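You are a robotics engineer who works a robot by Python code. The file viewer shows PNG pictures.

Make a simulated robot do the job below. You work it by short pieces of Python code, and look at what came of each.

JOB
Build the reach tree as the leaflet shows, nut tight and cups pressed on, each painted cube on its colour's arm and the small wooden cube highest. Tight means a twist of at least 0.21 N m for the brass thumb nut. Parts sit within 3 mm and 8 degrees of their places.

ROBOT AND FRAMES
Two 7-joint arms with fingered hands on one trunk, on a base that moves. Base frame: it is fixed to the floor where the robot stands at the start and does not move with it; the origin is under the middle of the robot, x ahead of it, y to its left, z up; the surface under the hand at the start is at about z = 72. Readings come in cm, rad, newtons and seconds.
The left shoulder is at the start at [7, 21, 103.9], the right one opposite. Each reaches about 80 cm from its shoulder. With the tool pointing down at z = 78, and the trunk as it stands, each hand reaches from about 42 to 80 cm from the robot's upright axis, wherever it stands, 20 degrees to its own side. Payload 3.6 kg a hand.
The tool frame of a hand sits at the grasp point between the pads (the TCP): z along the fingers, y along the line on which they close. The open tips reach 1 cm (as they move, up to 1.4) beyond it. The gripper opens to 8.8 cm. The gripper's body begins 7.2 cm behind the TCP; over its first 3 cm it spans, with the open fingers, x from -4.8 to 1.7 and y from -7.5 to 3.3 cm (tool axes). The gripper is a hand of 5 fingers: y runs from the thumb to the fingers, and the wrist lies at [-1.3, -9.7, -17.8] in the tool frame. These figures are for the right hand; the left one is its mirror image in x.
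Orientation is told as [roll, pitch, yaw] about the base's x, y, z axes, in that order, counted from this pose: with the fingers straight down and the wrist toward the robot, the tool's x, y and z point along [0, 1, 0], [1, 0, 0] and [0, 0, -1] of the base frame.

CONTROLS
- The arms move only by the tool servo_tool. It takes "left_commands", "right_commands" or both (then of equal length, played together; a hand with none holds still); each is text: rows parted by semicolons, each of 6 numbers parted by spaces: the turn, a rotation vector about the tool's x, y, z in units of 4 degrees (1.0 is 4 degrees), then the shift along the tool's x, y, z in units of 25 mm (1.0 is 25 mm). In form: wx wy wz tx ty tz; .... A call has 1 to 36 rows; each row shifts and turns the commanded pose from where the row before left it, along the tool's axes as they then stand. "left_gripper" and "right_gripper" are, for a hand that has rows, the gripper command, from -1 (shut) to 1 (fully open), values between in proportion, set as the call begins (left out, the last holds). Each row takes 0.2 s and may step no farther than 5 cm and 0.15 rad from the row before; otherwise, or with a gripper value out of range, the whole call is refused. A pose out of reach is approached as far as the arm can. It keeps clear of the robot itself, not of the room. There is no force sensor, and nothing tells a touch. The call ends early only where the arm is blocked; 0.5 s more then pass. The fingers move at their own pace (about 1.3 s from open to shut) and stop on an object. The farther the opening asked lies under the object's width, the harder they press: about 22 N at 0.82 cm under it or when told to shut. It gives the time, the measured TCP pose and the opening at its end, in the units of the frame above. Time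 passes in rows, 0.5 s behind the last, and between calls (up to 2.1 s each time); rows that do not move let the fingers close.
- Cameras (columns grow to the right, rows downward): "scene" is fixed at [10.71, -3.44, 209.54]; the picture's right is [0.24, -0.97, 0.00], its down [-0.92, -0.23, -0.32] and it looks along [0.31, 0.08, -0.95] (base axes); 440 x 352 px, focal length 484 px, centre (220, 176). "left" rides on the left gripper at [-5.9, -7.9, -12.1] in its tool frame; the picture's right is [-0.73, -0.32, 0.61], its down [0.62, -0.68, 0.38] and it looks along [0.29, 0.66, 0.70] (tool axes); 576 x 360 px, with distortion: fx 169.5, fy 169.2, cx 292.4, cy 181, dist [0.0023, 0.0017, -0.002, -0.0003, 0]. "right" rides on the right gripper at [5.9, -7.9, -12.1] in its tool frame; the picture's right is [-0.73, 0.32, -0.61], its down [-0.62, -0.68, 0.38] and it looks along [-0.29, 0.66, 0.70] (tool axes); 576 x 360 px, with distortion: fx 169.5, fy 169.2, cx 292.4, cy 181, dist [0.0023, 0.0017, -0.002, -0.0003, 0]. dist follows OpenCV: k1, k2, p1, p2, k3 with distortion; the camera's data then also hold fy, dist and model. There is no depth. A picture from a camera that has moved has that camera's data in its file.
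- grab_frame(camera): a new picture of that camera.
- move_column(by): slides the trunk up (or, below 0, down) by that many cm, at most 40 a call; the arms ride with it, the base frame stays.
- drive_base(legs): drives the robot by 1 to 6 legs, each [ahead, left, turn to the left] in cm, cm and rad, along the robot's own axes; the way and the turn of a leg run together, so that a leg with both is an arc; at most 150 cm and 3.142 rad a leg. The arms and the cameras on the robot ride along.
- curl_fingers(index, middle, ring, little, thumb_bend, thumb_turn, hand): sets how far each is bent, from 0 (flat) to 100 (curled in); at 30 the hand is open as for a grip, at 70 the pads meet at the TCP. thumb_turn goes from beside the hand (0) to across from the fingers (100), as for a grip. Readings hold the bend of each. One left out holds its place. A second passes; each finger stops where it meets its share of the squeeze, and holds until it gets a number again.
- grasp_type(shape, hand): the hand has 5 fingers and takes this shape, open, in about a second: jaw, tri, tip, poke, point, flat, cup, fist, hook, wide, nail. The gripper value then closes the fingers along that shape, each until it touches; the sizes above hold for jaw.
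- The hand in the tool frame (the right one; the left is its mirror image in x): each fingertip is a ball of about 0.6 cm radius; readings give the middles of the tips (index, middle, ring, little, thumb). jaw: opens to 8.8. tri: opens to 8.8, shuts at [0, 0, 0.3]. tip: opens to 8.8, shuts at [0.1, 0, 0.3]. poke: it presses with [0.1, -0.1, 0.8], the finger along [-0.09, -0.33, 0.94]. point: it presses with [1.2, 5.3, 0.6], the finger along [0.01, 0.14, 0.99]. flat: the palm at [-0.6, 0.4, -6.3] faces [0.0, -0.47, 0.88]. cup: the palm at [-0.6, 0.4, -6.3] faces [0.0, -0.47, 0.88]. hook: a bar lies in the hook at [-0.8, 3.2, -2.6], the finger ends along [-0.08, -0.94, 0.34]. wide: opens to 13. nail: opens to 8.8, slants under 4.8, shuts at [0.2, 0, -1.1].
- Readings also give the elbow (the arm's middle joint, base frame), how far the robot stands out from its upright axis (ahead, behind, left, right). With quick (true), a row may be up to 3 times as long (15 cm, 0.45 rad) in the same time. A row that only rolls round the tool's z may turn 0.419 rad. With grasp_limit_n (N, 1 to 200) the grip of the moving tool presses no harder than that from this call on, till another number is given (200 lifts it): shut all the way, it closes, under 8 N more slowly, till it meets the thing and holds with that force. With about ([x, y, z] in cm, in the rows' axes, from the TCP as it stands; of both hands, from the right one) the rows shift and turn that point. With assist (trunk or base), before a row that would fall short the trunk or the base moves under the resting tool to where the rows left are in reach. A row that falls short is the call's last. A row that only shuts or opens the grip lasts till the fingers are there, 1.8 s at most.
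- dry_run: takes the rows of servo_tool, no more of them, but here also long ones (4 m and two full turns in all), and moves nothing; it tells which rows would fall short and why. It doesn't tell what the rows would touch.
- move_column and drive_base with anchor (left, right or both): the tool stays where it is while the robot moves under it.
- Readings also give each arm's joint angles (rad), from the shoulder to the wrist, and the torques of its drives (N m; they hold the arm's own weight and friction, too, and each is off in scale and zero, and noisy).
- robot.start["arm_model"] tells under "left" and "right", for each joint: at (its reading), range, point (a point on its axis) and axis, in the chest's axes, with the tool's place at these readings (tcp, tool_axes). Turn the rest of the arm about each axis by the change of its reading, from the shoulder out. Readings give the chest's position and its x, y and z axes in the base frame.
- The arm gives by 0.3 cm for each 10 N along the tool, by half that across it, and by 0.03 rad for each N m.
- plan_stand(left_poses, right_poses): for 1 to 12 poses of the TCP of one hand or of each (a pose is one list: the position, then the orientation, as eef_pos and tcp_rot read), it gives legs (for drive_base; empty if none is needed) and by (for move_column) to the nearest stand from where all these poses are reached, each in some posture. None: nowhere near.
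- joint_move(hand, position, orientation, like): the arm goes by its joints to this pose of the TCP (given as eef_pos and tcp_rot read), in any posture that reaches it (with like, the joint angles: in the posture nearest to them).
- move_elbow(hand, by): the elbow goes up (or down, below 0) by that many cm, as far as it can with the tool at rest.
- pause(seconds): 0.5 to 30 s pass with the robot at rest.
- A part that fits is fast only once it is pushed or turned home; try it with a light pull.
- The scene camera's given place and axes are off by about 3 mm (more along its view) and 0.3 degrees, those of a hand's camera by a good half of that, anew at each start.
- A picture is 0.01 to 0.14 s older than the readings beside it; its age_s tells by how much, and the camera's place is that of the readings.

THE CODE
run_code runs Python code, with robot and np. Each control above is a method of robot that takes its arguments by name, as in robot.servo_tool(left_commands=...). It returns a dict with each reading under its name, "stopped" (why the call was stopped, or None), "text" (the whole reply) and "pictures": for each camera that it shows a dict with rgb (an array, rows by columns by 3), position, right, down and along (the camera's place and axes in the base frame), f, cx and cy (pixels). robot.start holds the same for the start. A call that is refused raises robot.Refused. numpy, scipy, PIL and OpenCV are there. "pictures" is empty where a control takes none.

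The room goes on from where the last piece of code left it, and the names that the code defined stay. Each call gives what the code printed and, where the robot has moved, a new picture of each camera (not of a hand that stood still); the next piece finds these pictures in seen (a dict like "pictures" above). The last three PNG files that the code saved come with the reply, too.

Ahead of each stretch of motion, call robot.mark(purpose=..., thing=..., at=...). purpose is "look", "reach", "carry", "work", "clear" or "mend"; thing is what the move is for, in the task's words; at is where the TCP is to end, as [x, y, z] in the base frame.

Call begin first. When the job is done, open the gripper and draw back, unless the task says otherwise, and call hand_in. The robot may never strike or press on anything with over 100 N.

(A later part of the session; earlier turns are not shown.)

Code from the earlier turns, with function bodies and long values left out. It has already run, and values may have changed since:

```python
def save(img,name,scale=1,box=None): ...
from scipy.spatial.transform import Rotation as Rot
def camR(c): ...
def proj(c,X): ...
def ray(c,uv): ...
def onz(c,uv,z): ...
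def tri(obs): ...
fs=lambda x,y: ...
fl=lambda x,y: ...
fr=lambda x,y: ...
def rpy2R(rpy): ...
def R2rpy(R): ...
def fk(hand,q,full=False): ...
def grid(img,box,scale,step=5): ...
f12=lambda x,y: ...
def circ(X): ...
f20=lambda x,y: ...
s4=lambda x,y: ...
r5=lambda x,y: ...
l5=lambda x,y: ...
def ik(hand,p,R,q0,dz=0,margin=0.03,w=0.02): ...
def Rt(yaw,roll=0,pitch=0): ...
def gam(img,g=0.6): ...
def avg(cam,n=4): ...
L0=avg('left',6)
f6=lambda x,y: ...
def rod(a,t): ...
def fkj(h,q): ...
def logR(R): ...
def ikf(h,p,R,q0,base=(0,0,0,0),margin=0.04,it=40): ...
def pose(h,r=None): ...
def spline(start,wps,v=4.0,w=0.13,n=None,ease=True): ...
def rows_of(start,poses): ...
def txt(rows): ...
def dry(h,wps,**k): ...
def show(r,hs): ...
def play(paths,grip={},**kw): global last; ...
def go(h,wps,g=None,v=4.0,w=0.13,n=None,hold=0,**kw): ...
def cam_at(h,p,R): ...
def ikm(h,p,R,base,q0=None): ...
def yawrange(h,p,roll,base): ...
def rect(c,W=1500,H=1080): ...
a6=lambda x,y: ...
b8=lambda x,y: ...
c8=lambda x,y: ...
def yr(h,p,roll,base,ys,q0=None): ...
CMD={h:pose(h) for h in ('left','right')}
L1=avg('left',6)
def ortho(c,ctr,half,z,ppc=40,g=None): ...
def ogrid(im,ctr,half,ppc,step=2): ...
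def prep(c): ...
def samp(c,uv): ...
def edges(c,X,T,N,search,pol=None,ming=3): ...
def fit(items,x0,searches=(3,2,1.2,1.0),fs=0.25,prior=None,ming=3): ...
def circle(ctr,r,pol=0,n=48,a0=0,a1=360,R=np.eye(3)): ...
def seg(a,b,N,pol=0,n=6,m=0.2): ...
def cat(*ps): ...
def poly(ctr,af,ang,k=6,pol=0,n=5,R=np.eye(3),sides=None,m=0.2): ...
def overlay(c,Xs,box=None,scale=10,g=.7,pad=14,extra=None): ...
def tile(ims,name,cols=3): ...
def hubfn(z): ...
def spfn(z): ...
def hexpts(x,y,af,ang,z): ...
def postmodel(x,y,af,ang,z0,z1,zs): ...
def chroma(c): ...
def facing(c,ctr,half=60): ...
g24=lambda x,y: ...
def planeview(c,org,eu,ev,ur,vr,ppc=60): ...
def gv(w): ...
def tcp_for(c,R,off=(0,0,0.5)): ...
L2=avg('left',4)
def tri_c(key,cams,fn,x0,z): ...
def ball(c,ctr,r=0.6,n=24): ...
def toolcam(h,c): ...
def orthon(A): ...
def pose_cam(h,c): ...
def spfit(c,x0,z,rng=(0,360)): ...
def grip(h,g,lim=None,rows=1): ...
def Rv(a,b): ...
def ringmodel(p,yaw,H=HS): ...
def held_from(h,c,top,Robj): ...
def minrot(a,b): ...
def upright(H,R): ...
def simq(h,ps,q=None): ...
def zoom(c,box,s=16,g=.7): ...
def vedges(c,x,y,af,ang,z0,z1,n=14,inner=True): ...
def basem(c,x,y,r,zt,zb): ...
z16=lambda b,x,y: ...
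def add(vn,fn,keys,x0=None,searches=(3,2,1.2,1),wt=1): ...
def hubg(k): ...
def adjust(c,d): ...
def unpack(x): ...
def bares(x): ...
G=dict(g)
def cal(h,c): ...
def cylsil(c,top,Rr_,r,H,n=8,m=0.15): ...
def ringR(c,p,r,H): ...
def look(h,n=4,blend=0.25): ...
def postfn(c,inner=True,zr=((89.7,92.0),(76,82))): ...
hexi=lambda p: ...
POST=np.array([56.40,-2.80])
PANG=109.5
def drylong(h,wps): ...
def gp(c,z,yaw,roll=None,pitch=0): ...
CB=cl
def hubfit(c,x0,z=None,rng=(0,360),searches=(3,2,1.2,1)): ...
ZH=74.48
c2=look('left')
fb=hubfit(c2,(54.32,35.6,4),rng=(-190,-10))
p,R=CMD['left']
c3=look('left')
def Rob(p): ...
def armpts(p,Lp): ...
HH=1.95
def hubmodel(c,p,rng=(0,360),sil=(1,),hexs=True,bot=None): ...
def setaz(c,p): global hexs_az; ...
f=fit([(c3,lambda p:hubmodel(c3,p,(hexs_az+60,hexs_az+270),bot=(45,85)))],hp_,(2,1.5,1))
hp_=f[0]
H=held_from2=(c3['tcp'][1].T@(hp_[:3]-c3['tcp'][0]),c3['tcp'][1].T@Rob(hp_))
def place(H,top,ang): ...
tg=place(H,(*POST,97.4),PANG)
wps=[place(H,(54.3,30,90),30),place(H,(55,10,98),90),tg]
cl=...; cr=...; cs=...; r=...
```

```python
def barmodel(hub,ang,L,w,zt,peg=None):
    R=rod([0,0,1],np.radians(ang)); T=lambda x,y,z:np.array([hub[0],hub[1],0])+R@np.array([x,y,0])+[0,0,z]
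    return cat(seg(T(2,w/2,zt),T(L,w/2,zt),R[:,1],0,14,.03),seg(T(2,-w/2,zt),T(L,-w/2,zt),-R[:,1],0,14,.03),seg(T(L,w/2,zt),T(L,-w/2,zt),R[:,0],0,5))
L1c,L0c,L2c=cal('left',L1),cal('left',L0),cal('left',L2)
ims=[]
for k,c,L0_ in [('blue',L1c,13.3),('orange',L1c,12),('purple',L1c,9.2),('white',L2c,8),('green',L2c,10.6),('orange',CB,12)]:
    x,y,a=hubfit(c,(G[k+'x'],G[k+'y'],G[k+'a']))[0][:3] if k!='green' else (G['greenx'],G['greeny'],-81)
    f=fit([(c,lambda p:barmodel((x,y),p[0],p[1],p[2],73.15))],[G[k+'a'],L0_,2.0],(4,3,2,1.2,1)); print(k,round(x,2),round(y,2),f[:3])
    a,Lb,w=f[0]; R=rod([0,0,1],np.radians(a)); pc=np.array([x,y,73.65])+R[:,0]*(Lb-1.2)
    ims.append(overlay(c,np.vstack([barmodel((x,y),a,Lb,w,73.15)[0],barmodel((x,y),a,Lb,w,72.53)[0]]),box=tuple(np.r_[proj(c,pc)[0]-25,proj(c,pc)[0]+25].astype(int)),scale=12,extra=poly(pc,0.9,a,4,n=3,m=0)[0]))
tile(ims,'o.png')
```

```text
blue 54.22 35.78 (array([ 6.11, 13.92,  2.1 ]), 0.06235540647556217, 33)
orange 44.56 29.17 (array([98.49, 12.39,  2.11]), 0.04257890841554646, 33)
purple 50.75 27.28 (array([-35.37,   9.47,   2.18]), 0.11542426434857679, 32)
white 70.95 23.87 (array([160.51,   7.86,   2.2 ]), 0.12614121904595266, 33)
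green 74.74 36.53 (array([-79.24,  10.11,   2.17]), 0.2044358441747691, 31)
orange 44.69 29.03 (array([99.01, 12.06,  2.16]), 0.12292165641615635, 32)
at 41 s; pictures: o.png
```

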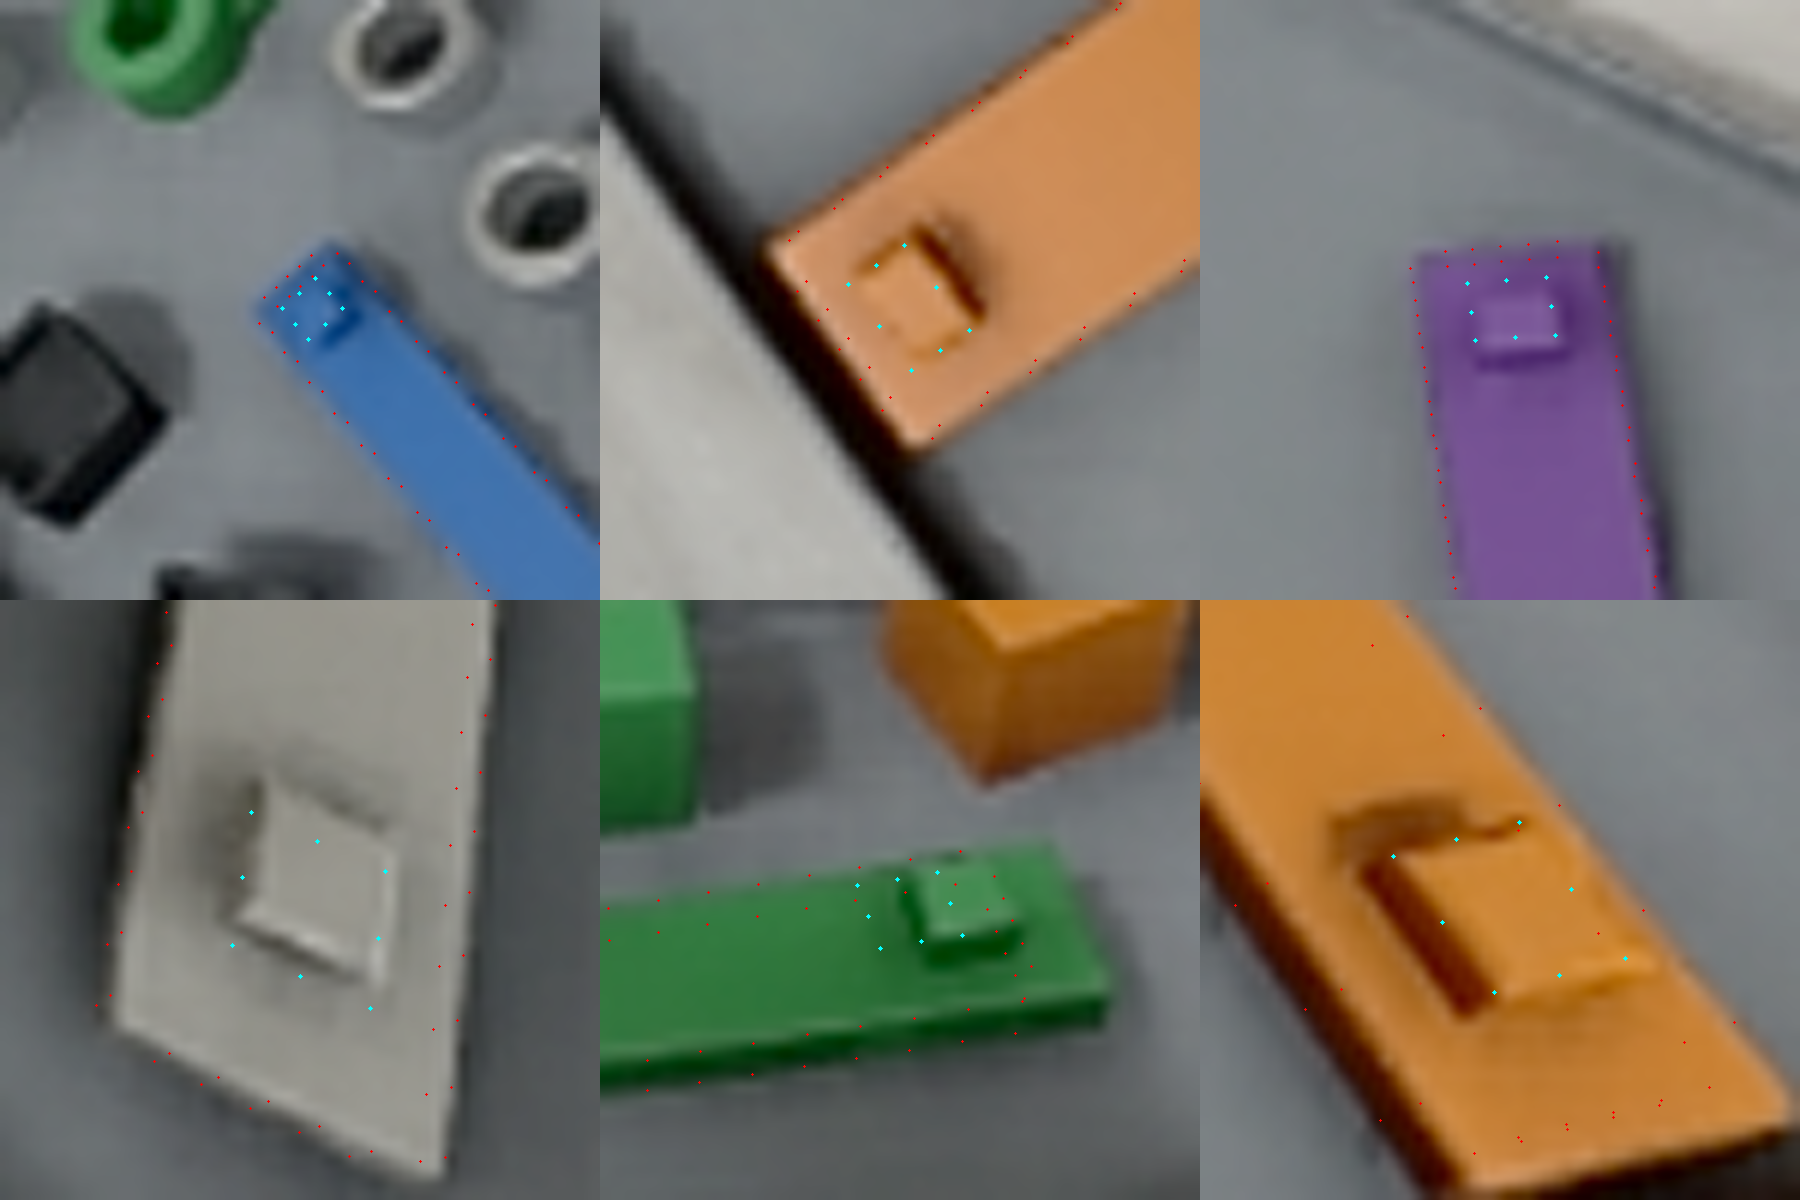

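```python
ARM=dict(blue=12.5,orange=11.0,green=9.5,purple=8.0,white=6.5)
def standmodel(c,z0,z1,base=True,st=None):
    x,y,a=st if st is not None else (*POST,PANG)
    out=[vedges(c,x,y,1.6,a,z0,z1,n=24,inner=False)]
    if base: out.append(basem(c,x,y,6.49,73.7,72.33))
    return cat(*out)
def register(c,z0,z1,base=True,sig=.12,extra=None):
    M=standmodel(c,z0,z1,base)
    if extra is not None: M=cat(M,extra)
    def fn(d):  # move the model instead of the camera
        Rr_=Rot.from_rotvec(np.radians(d[3:])).as_matrix(); return ((M[0]-c['position']-d[:3])@Rr_+c['position'],M[1],M[2],M[3])
    f=fit([(c,fn)],np.zeros(6),(3,2,1.2,1),prior=lambda d:np.r_[d[:3]/sig,d[3:]/.12]*.25); d=f[0]
    Rr_=Rot.from_rotvec(np.radians(d[3:])).as_matrix(); o=dict(c); A=camR(c)@Rr_.T
    o.update(position=c['position']+d[:3],right=A[0],down=A[1],along=A[2]); print('register',d,round(f[1],2),f[2]); return o
def hubside(c,p,r=1.69,H=HH,arc=(-40,40),sil=(1,-1),top=True):
    R=Rob(p); t=np.array(p[:3]); d=R.T@(c['position']-t); az=np.degrees(np.arctan2(d[1],d[0])); ax=R[:,2]; s=np.cross(ax,c['position']-t); s/=np.linalg.norm(s)
    out=[circle(t-ax*H,r,0,14,az+arc[0],az+arc[1],R)]+[seg(t+sg*r*s,t+sg*r*s-ax*H,sg*s,0,10,.2) for sg in sil]
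    if top: out.append(circle(t,r,0,14,az+130,az+230,R))
    return cat(*out)
def armpts(p,Lp):
    R=Rob(p); top=np.array(p[:3]); b=np.array([[1.4,1.05,-1.35],[Lp+1.4,1.05,-1.35],[Lp+1.4,-1.05,-1.35],[1.4,-1.05,-1.35]])
    pts=np.vstack([np.linspace(b[i],b[i+1],14) for i in range(3)]); return top+pts@R.T
def barsil(c,p,x0,x1,sides=(1,-1),n=10):
    R=Rob(p); t=np.array(p[:3]); d=R.T@(c['position']-t); out=[]
    for sg in sides:
        z=-HH if (d[1]*sg>1.05 and d[2]>-1.35) else -1.35
        out.append(seg(t+R@[x0,sg*1.06,z],t+R@[x1,sg*1.06,z],sg*R[:,1],0,n,0))
    return cat(*out)
clr=register(cl,77,87); crr=register(cr,77,92)
p0=np.r_[cl['tcp'][0]+cl['tcp'][1]@H[0],0,0,PANG]; setaz(clr,p0)
fl_=lambda p:cat(hubmodel(clr,p,(hexs_az+70,hexs_az+250),bot=(25,85)),barsil(clr,p,8.5,10.5,(1,)))
fr_=lambda p:hubside(crr,p,arc=(-60,60))
f=fit([(clr,fl_),(crr,fr_)],p0,(3,2,1.5,1,1)); print(f[:3]); hp_=f[0]
print('bottom centre - post',hp_[:3]-Rob(hp_)[:,2]*HH-np.r_[POST,0])
tile([overlay(clr,fl_(hp_)[0],scale=9,box=(205,180,340,280),extra=np.vstack([armpts(hp_,12.5),standmodel(clr,77,87)[0]])),overlay(crr,fr_(hp_)[0],scale=9,box=(230,40,310,140),extra=np.vstack([armpts(hp_,12.5),standmodel(crr,77,92)[0]]))],'o.png')
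```

```text
register [ 0.13  0.06 -0.   -0.   -0.02  0.01] 0.12 128
register [-0.01 -0.07  0.01 -0.05 -0.12  0.  ] 0.1 132
(array([ 56.37,  -2.63,  97.36,  -7.47,  -4.81, 109.75]), 0.1960433990321395, 133)
bottom centre - post [ 0.14 -0.08 95.43]
at 41 s; pictures: none, as the robot has not moved
```

View /workdir/runs/start0/o.png

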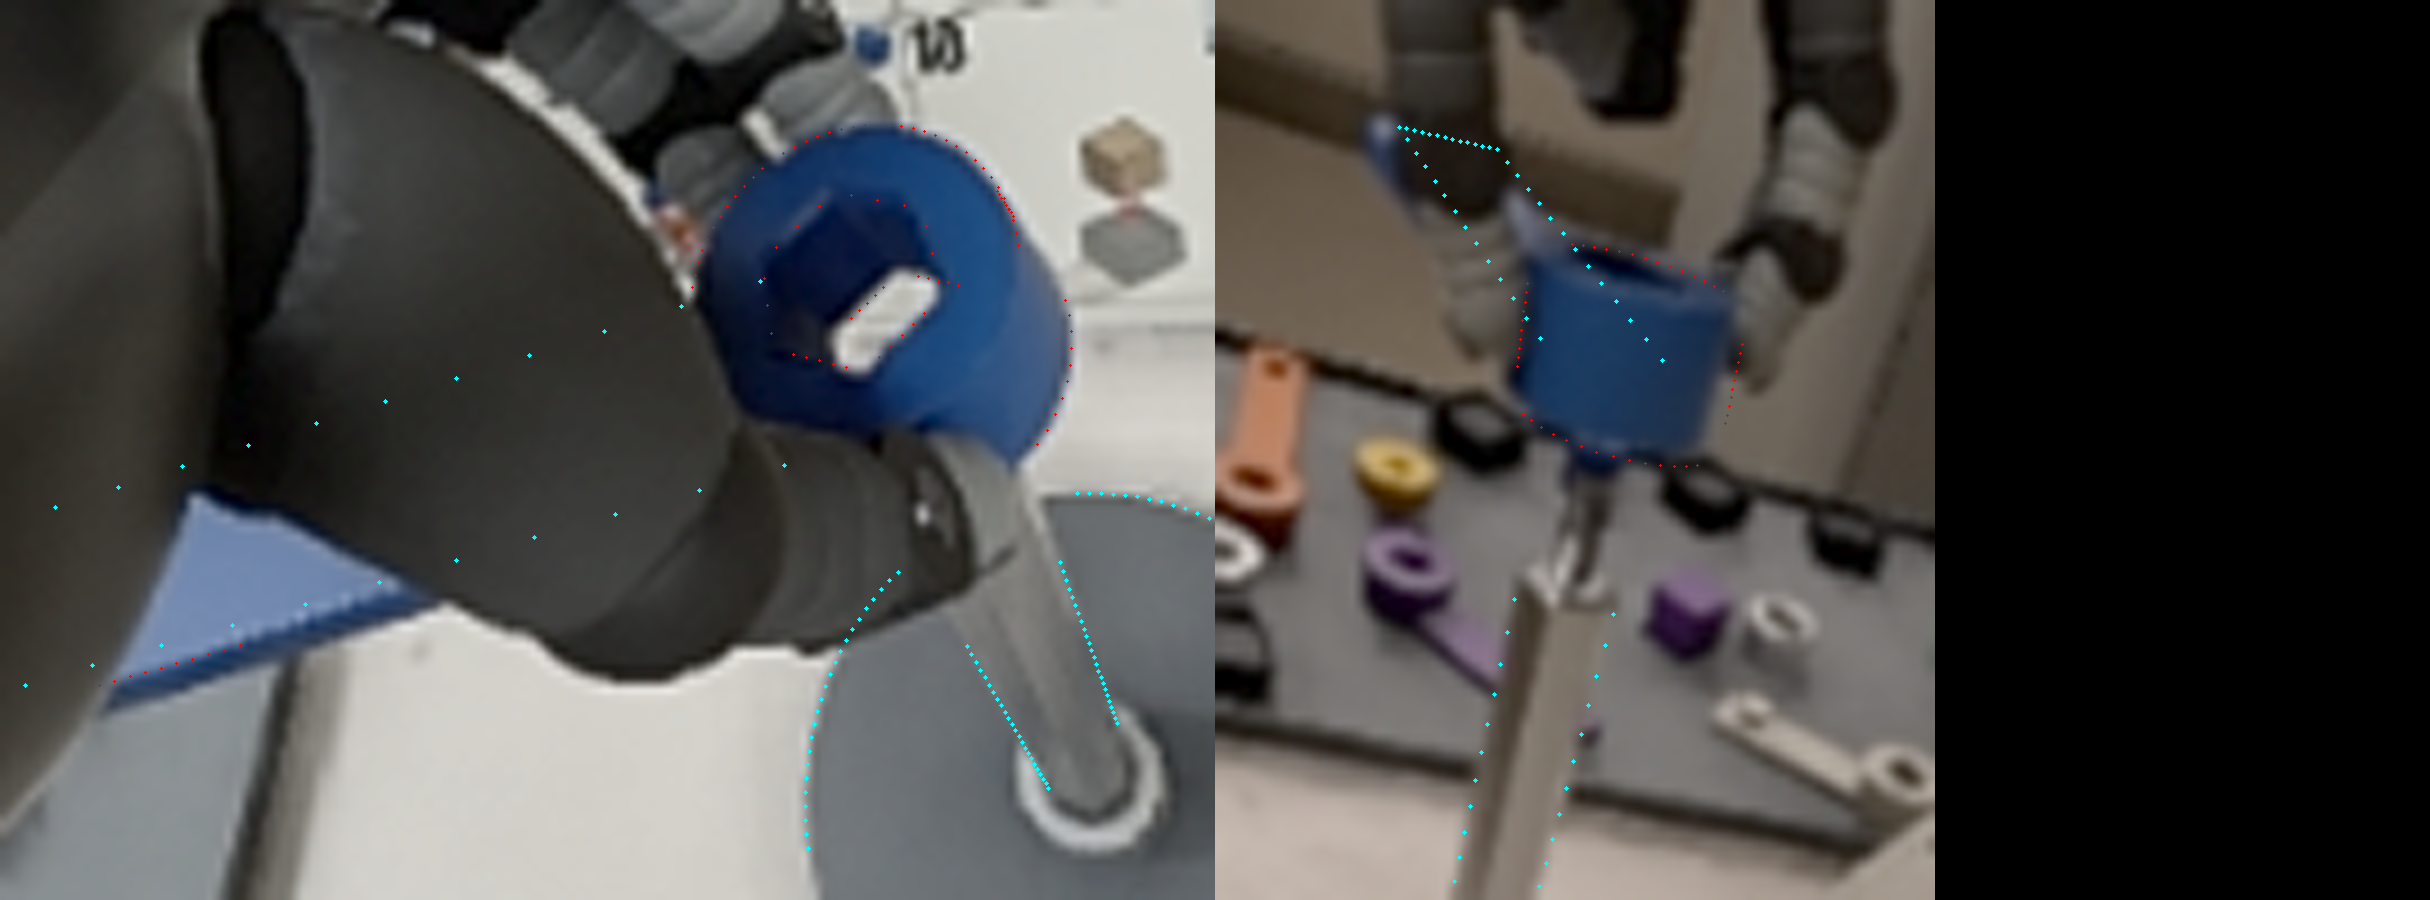

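```python
CV=dict(blue=(-1,0,1),orange=(1,-.3,-.7),green=(-.5,1,-.5),purple=(.4,-1,.6))
def colcam(c,k):
    d={a:b for a,b in c.items() if a!='_f'}; im=c['rgb'].astype(float); v=im@np.array(CV[k],float); d['rgb']=np.repeat((v*1.5)[...,None],3,2); return d
def neg(M): return (M[0],M[1],M[2],np.full(len(M[0]),-1))
def hubL(c,p,rng=(70,250),bot=(25,85)):
    R=Rob(p); top=np.array(p[:3]); return neg(cat(circle(top,1.69,0,36,hexs_az+rng[0],hexs_az+rng[1],R),circle(top-R[:,2]*HH,1.69,0,14,hexs_az+bot[0],hexs_az+bot[1],R)))
def hexL(c,p):
    R=Rob(p); top=np.array(p[:3]); dd=(np.arange(6)*60-hexs_az+180)%360-180
    near=[i for i in range(6) if abs(dd[i])<45]; fb=[i for i in range(6) if abs(dd[i])>135]
    return cat(poly(top,1.66,0,R=R,sides=near,m=.3),poly(top-R[:,2]*HH,1.66,0,R=R,sides=fb,m=.3))
kl,kr=colcam(clr,'blue'),colcam(crr,'blue')
fl_=lambda p:cat(hubL(clr,p),neg(barsil(clr,p,7.5,10,(1,))))
fr_=lambda p:neg(cat(hubside(crr,p,arc=(-65,-20),top=False),hubside(crr,p,arc=(20,65),sil=(),top=False),barsil(crr,p,10.5,13.5,(1,))))
f=fit([(kl,fl_),(clr,lambda p:hexL(clr,p)),(kr,fr_)],hp_,(4,3,2,1.5,1,1)); print(f[:3]); hp2=f[0]
print('bottom centre - post',hp2[:3]-Rob(hp2)[:,2]*HH-np.r_[POST,0])
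tile([overlay(clr,np.vstack([fl_(hp2)[0],hexL(clr,hp2)[0]]),scale=7,box=(205,180,340,280),extra=armpts(hp2,12.5)),overlay(crr,fr_(hp2)[0],scale=12,box=(235,45,305,110),extra=armpts(hp2,12.5))],'o.png',2)
```

```text
(array([ 56.25,  -2.57,  97.45, -10.01,  -6.86, 110.14]), 0.19082380194264362, 107)
bottom centre - post [ 0.09 -0.11 95.55]
at 41 s; pictures: o.png
```

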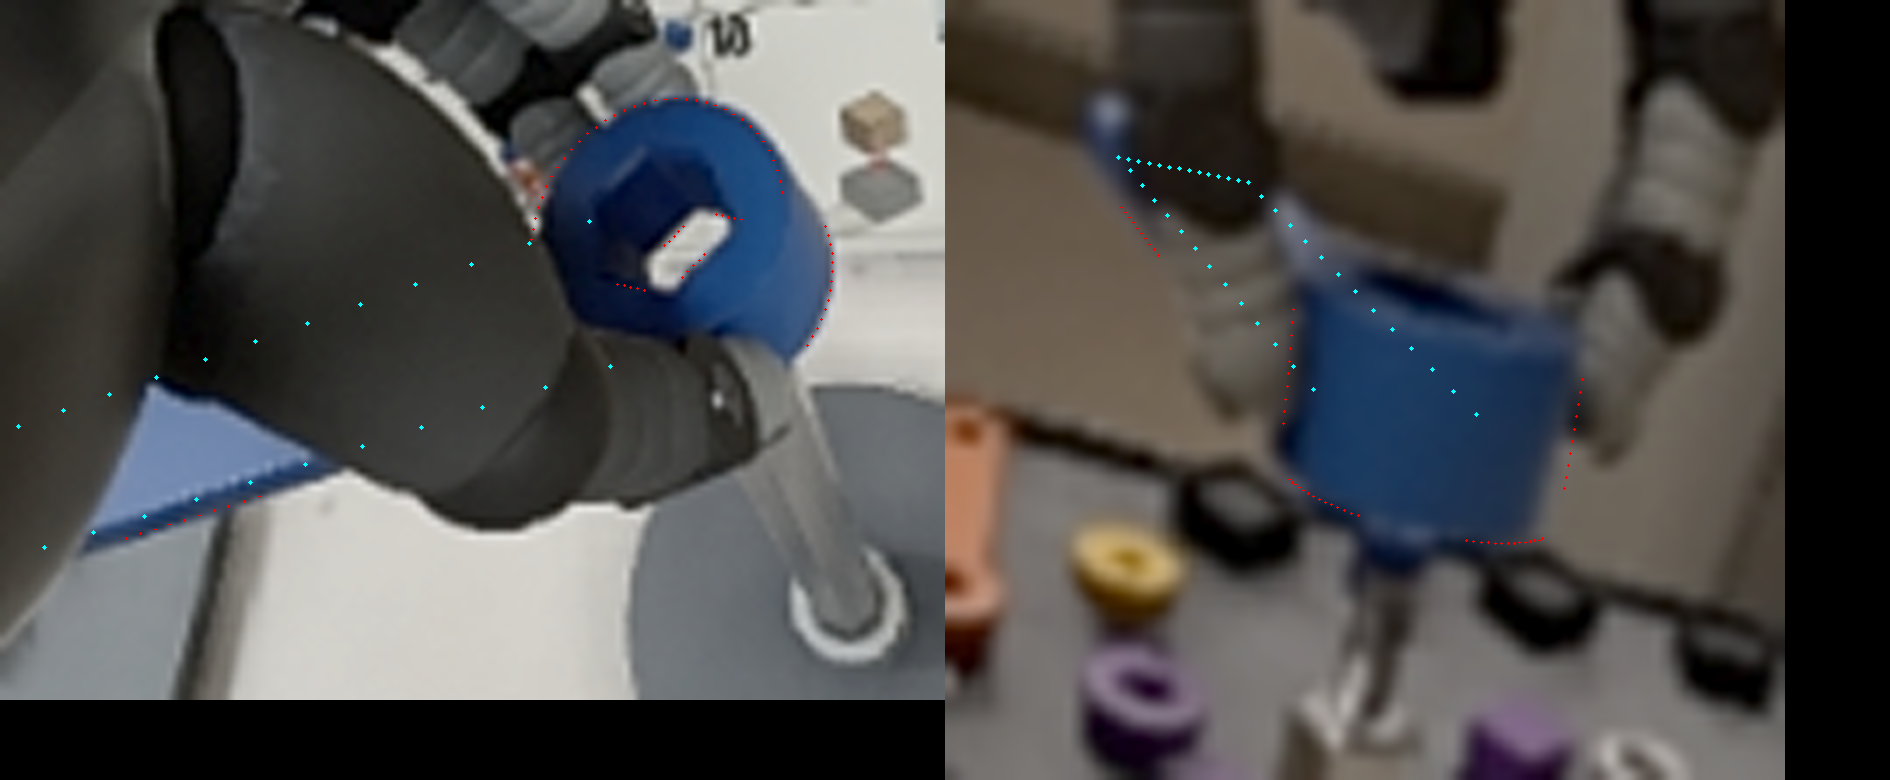

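```python
cr8=look('right',10); cl8=look('left',8)
tile([zoom(cr8,(240,45,295,100),18,.55),zoom(cl8,(277,189,332,244),18,.5)],'o.png',2)
save(overlay(cs,armpts(hp2,12.5),scale=12,pad=18),'o2.png')
```

```text
right cam-pose vs cmd [-0.02  0.01 -0.13] [0.11 0.05 0.04]
left cam-pose vs cmd [-0.24 -0.05  0.18] [-0.03 -0.33 -0.23]
at 41 s; pictures: o.png, o2.png
```

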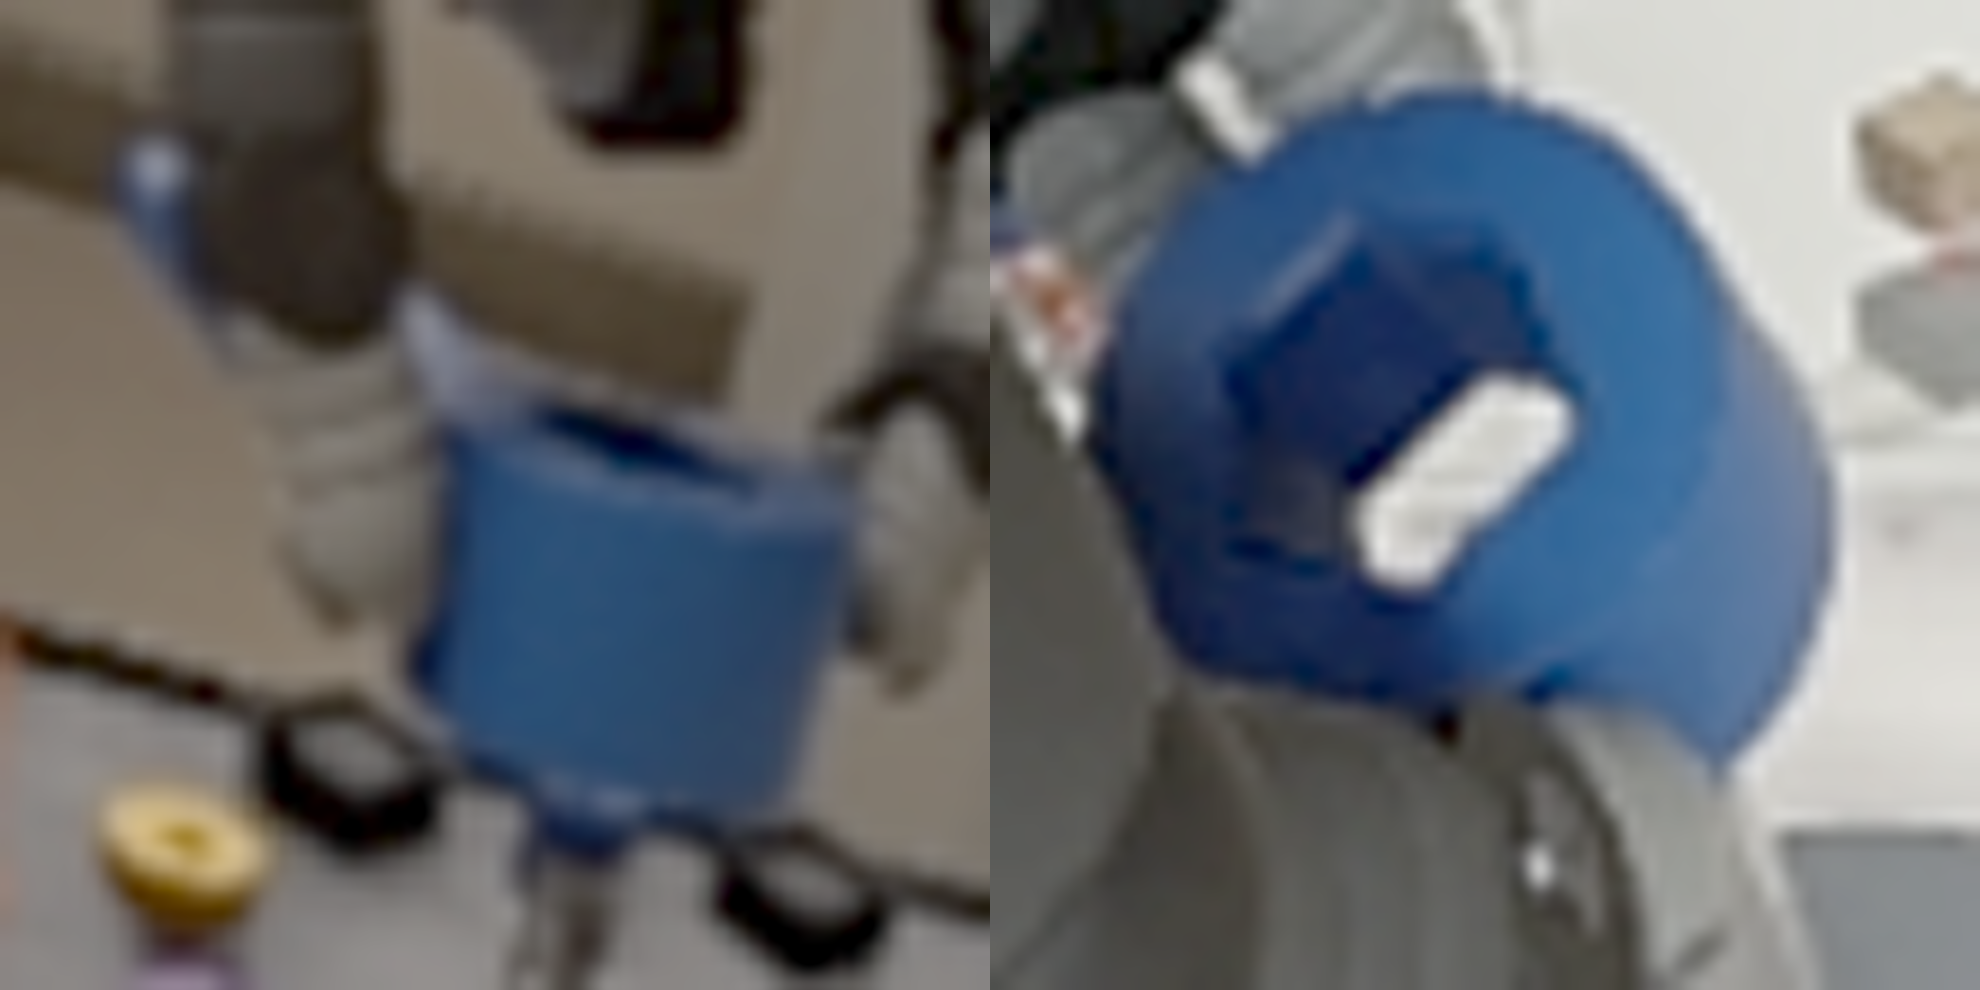

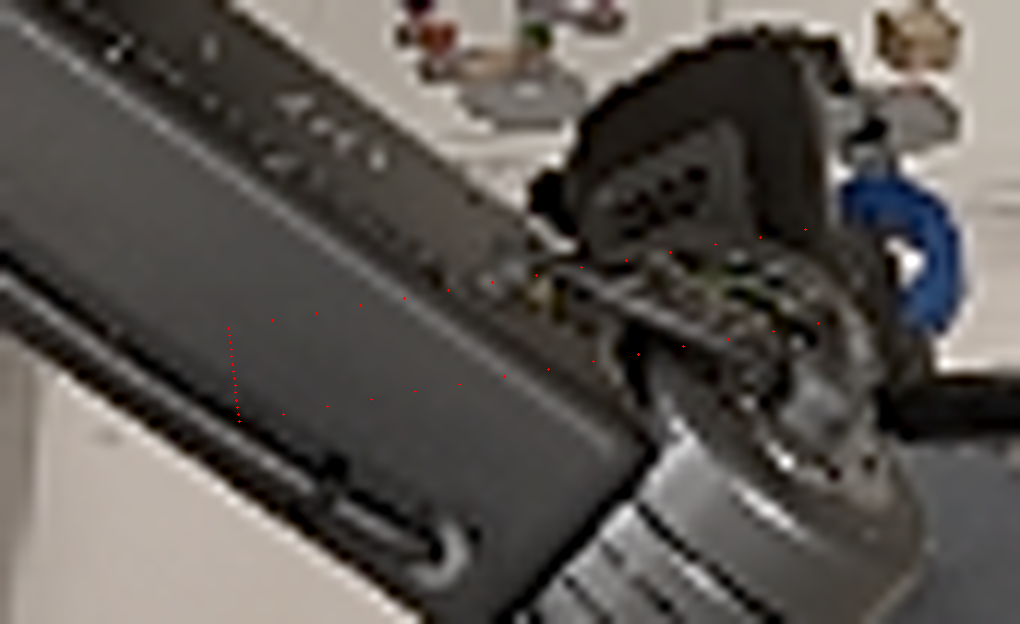

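```python
zr=lambda x,y:np.array([240+x/18-.5,45+y/18-.5])
def pr(p):
    R=Rob(p);t=np.array(p[:3])
    return np.r_[proj(crr,t)[0]-zr(650,455),proj(crr,t-R[:,2]*HH)[0]-zr(604,742),proj(crr,t+R@[13.9,1.05,-1.35])[0]-zr(128,142)]*1.5
fr_=lambda p:neg(barsil(crr,p,10.5,13.5,(1,)))
f=fit([(kl,fl_),(clr,lambda p:hexL(clr,p))],hp2,(3,2,1.5,1,1),prior=pr,fs=1.0); print(f[:3],pr(f[0])/1.5); hp3=f[0]
print('bottom centre - post',hp3[:3]-Rob(hp3)[:,2]*HH-np.r_[POST,0])
tile([overlay(clr,np.vstack([fl_(hp3)[0],hexL(clr,hp3)[0]]),scale=7,box=(205,180,340,280),extra=armpts(hp3,12.5)),overlay(crr,hubside(crr,hp3)[0],scale=12,box=(235,45,305,110),extra=armpts(hp3,12.5))],'o.png',2)
```

```text
(array([ 56.3 ,  -2.62,  97.45,  -7.43,  -4.6 , 111.26]), 0.1607982610355771, 73) [ 0.85  0.56  0.91 -0.17  1.07 -0.08]
bottom centre - post [ 0.06 -0.08 95.52]
at 41 s; pictures: o.png
```

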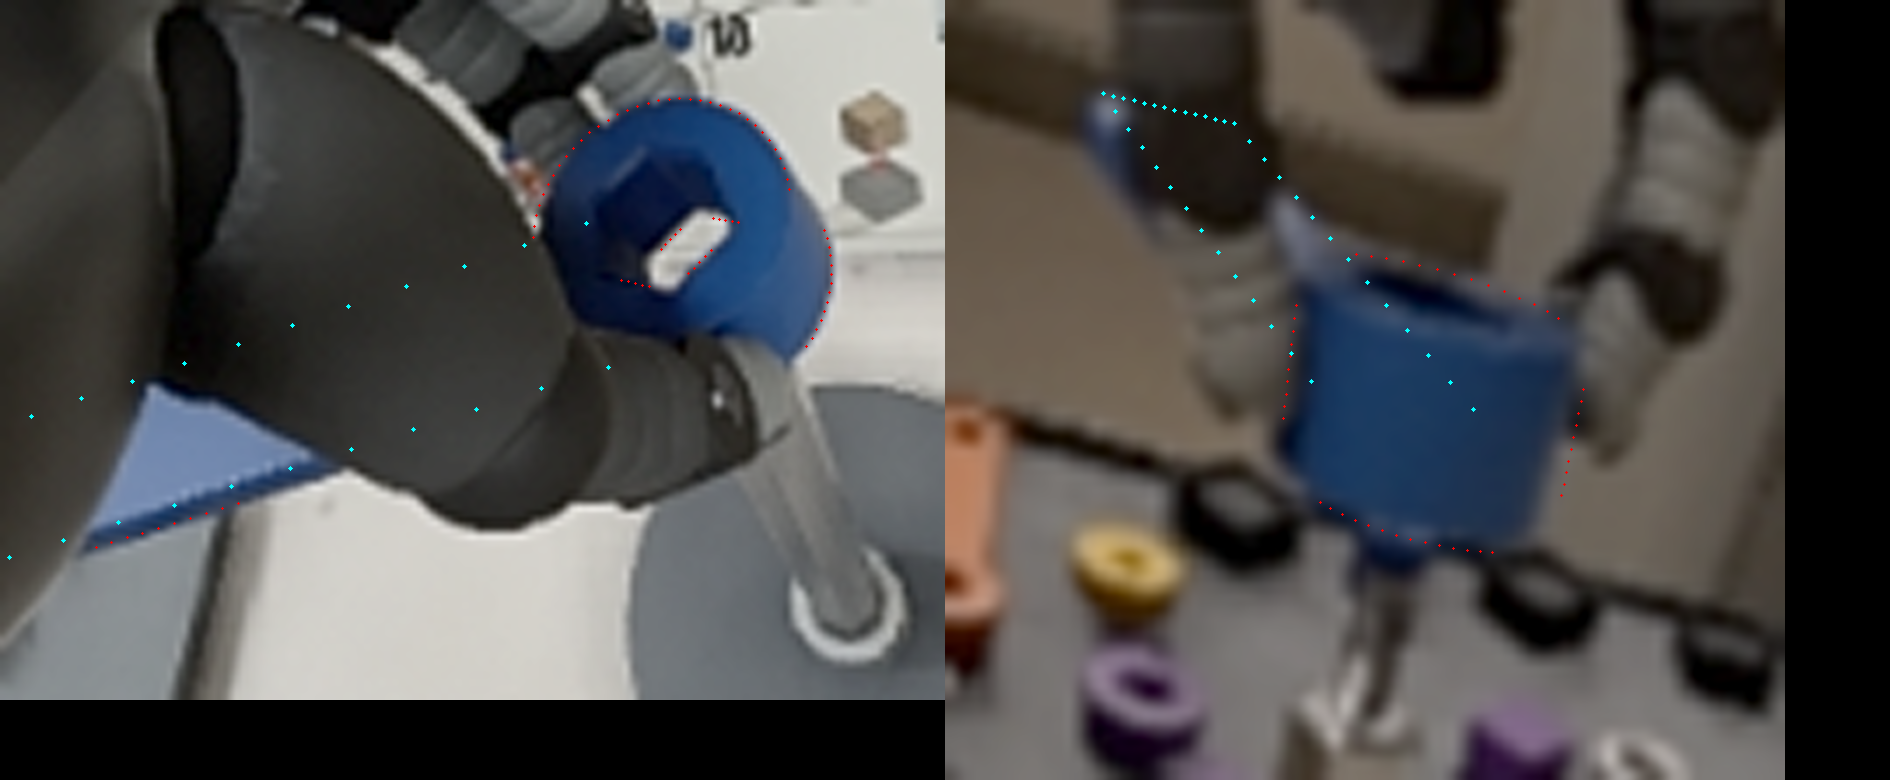

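```python
def correct(h,c,bot,Robj,bot_t,Rt_,over=0.0):
    """rigid move that takes the held part (bot,Robj) to (bot_t,Rt_), applied to the command"""
    dR=Rt_@Robj.T
    if over:
        v=logR(minrot(Robj[:,2],np.array([0,0,1.]))); dR=Rot.from_rotvec(v/np.linalg.norm(v)*np.radians(over)).as_matrix()@dR
    p,R=CMD[h]; return np.array(bot_t)+dR@(p-np.array(bot)),dR@R
Rz=lambda a:rod([0,0,1],np.radians(a))
bot=np.r_[POST+[-0.05,-0.12],95.52]
t1=correct('left',cl,bot,Rob(hp3),np.r_[POST,95.0],Rz(PANG),1.0); t2=(t1[0]-[0,0,2.05],t1[1])
print(t2[0],np.degrees(R2rpy(t2[1])))
r=dry('left',[t1,t2],v=.8,w=.06)
if 'every row' in r['text']:
    r=go('left',[t1,t2],v=.8,w=.06); print(r['left_fingertips'])
    cl=look('left'); cr=look('right',6)
    tile([zoom(cr,(235,60,295,120),16,.55),zoom(cl,(275,187,335,247),16,.5)],'o.png',2)
```

```text
[56.34 -2.68 94.27] [-14.72   0.73  30.83]
every row is in reach
left fingertips at the last pose, as now bent (base frame): [[58.3, -2.4, 94.2], [57.5, -1.3, 93.8], [54.2, 0.1, 99.1], [53.7, 0.9, 99.2], [54.5, -3.8, 94.0]]
left pos [56.34 -2.78 94.38] rpy [-14.8   0.7  30.9] err [-0.   -0.1   0.11] [-0.1 -0.1  0.1] open 2.52 q [ 2.01  0.1  -2.12  2.04  1.15 -1.31  2.66]
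t 42.5 stopped None chest [11.17, -0.15, 116.0]
[[-0.68, 1.88, 0.31], [0.82, 1.81, 0.26], [2.24, -0.41, -5.52], [3.12, -0.39, -5.92], [0.12, -2.07, 0.36]]
left cam-pose vs cmd [0.06 0.11 0.14] [-0.07 -0.17 -0.06]
right cam-pose vs cmd [-0.02  0.01 -0.12] [0.11 0.04 0.05]
at 43 s; pictures: scene, left, o.png
```

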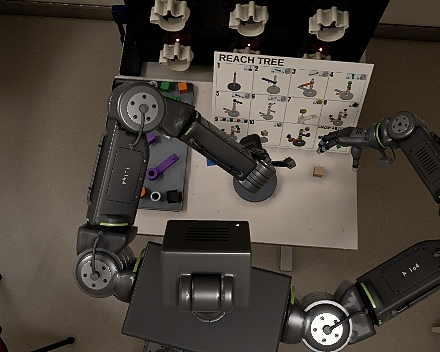

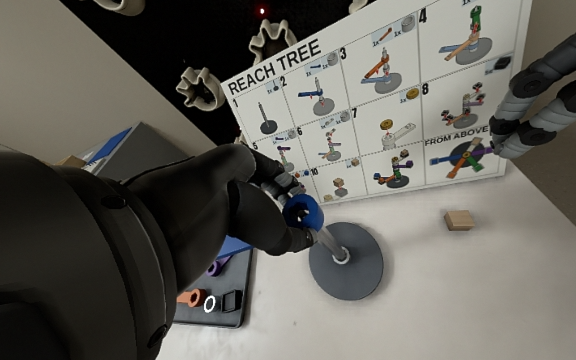

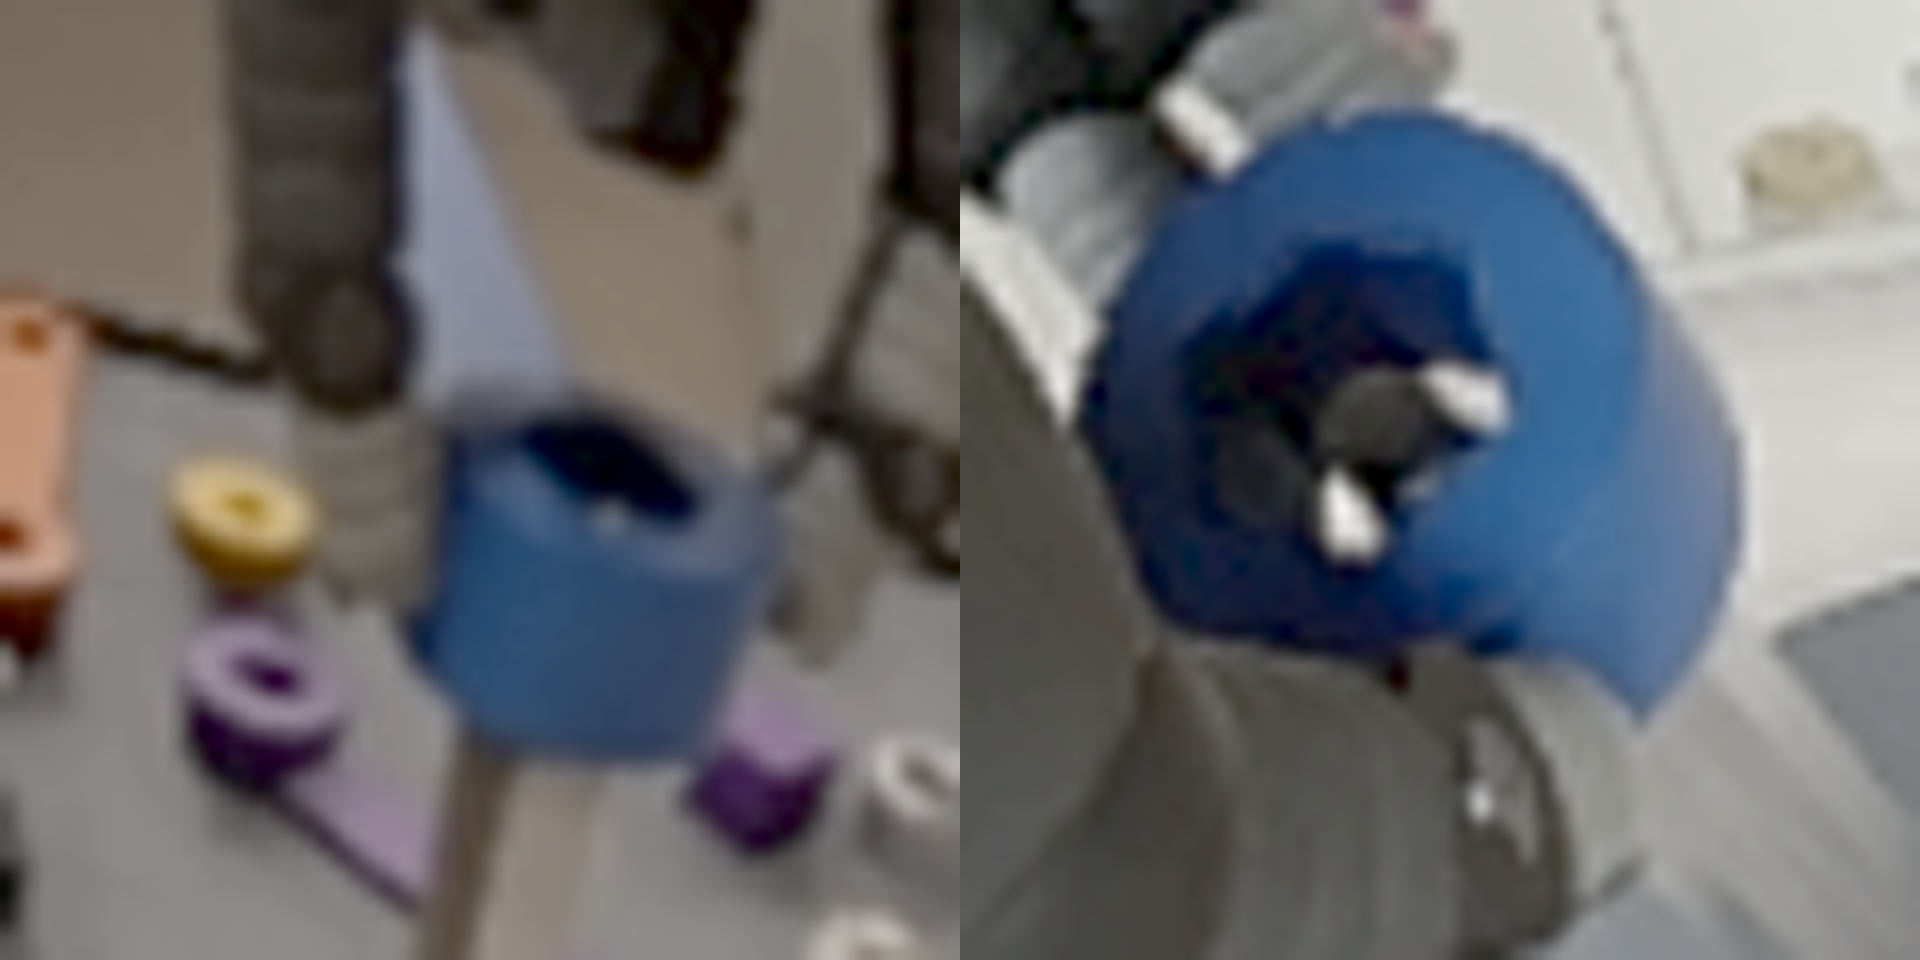

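```python
ZT=94.46
clr=register(cl,77,88,extra=circle((*POST,ZT),0.38,0,16)); crr=register(cr,77,90.5)
print('stud',proj(clr,(*POST,ZT)))
dR=t2[1]@Rt(0)*0 if False else None
p0=np.r_[POST,95.0,0.8,0.5,PANG]; setaz(clr,p0)
kl,kr=colcam(clr,'blue'),colcam(crr,'blue')
fl_=lambda p:cat(hubL(clr,p),neg(barsil(clr,p,7.5,10,(1,))))
fr_=lambda p:neg(cat(hubside(crr,p,arc=(-75,60),top=False),barsil(crr,p,5.5,11,(-1,))))
f=fit([(kl,fl_),(kr,fr_)],p0,(4,3,2,1.5,1,1),fs=.5); print(f[:3]); hp4=f[0]
print('bottom centre - post',hp4[:3]-Rob(hp4)[:,2]*HH-np.r_[POST,0])
tile([overlay(clr,np.vstack([fl_(hp4)[0],poly(hp4[:3],1.68,0,R=Rob(hp4))[0]]),scale=7,box=(205,180,340,280),extra=np.vstack([circle((*POST,ZT),0.38,0,16)[0],standmodel(clr,77,88,False)[0]])),overlay(crr,fr_(hp4)[0],scale=12,box=(230,50,305,125),extra=np.vstack([armpts(hp4,12.5),standmodel(crr,77,92,False)[0]]))],'o.png',2)
```

```text
register [-0.02  0.08  0.01 -0.09 -0.01  0.01] 0.13 135
register [-0.01 -0.05  0.01 -0.06 -0.13  0.  ] 0.11 135
stud [[300.78 213.32]]
(array([ 56.42,  -2.71,  94.98,  -1.72,   3.02, 109.02]), 0.20907593243683187, 84)
bottom centre - post [-0.08  0.03 93.03]
at 43 s; pictures: o.png
```

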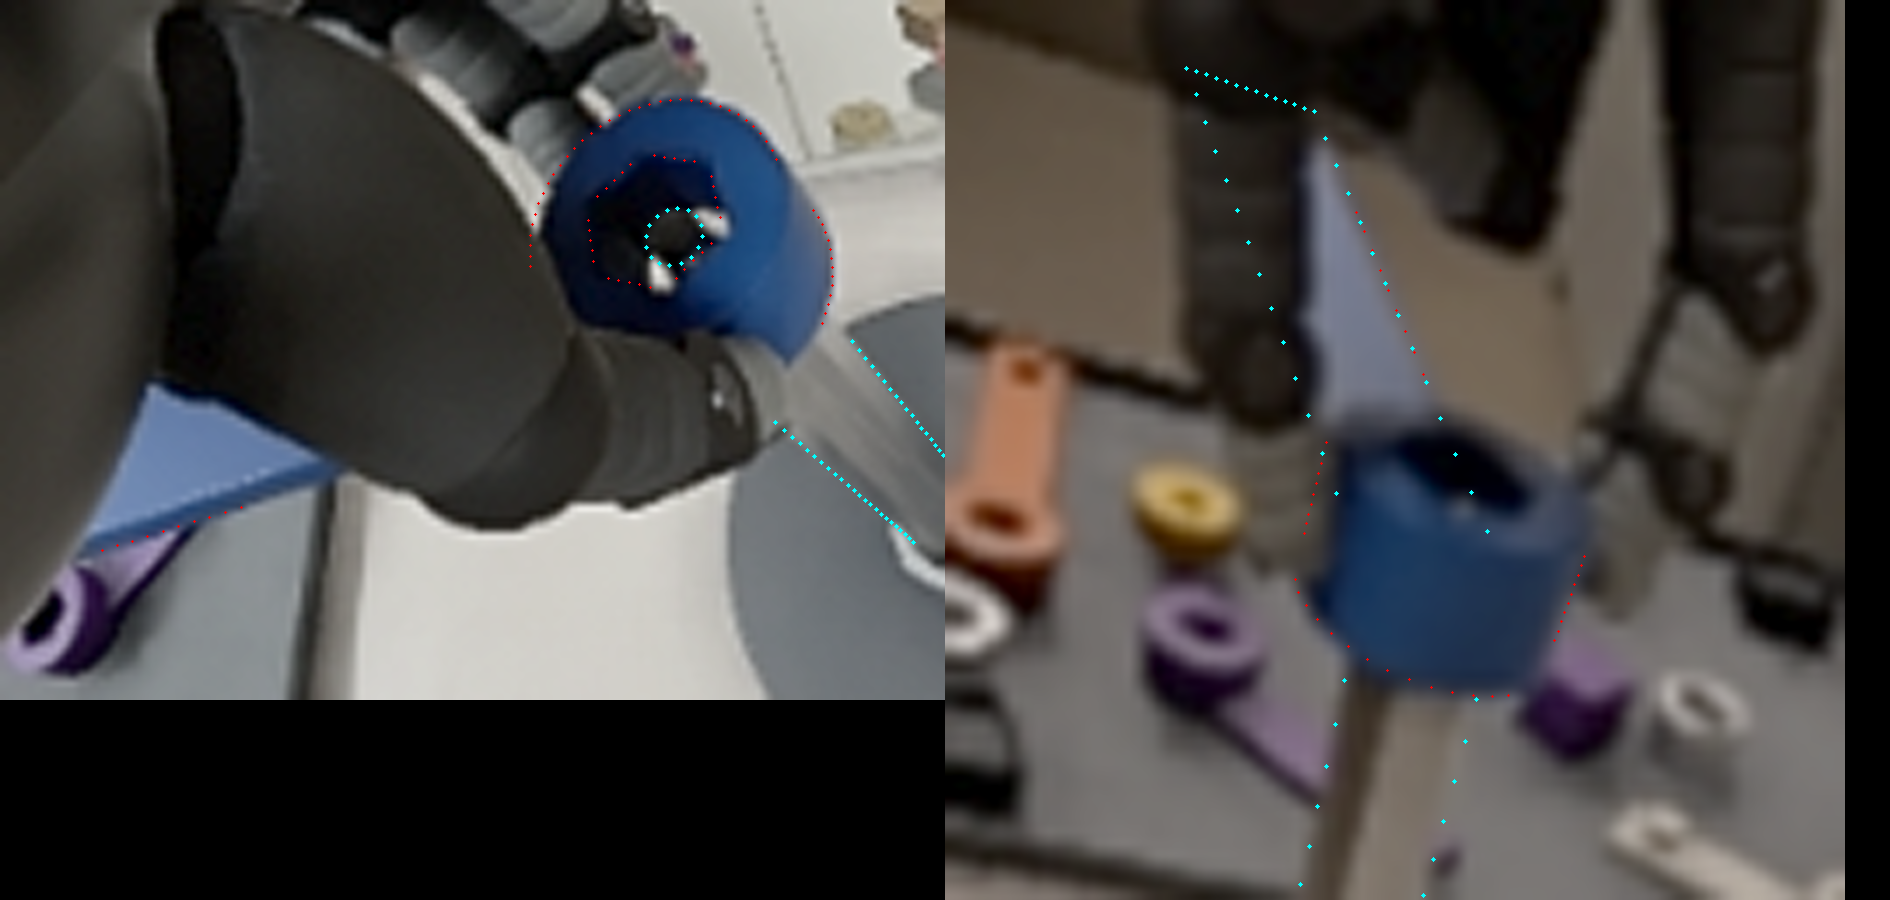

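```python
p,R=CMD['left']
r=go('left',[(p+[0.04,-0.02,-0.2],R),(p+[0.04,-0.02,-1.7],R)],v=0.35); print(r['left_fingertips'],r['left_joint torques'])
cl=look('left'); cr=look('right',6)
tile([zoom(cr,(235,70,295,130),16,.55),zoom(cl,(275,187,335,247),16,.5)],'o.png',2)
```

```text
left pos [56.31 -2.8  92.65] rpy [-14.8   0.7  30.8] err [-0.07 -0.1   0.08] [-0.1 -0.1 -0.1] open 2.52 q [ 1.97  0.09 -2.14  2.03  1.1  -1.31  2.69]
t 44.1 stopped None chest [11.18, -0.14, 116.0]
[[-0.68, 1.88, 0.31], [0.82, 1.81, 0.26], [2.24, -0.41, -5.52], [3.12, -0.39, -5.92], [0.12, -2.07, 0.36]] [11.22, 1.17, 5.4, -2.05, -0.49, -0.14, 0.04]
left cam-pose vs cmd [-0.01  0.1   0.1 ] [-0.04 -0.16  0.01]
right cam-pose vs cmd [-0.01  0.03 -0.12] [0.11 0.04 0.05]
at 44 s; pictures: scene, left, o.png
```

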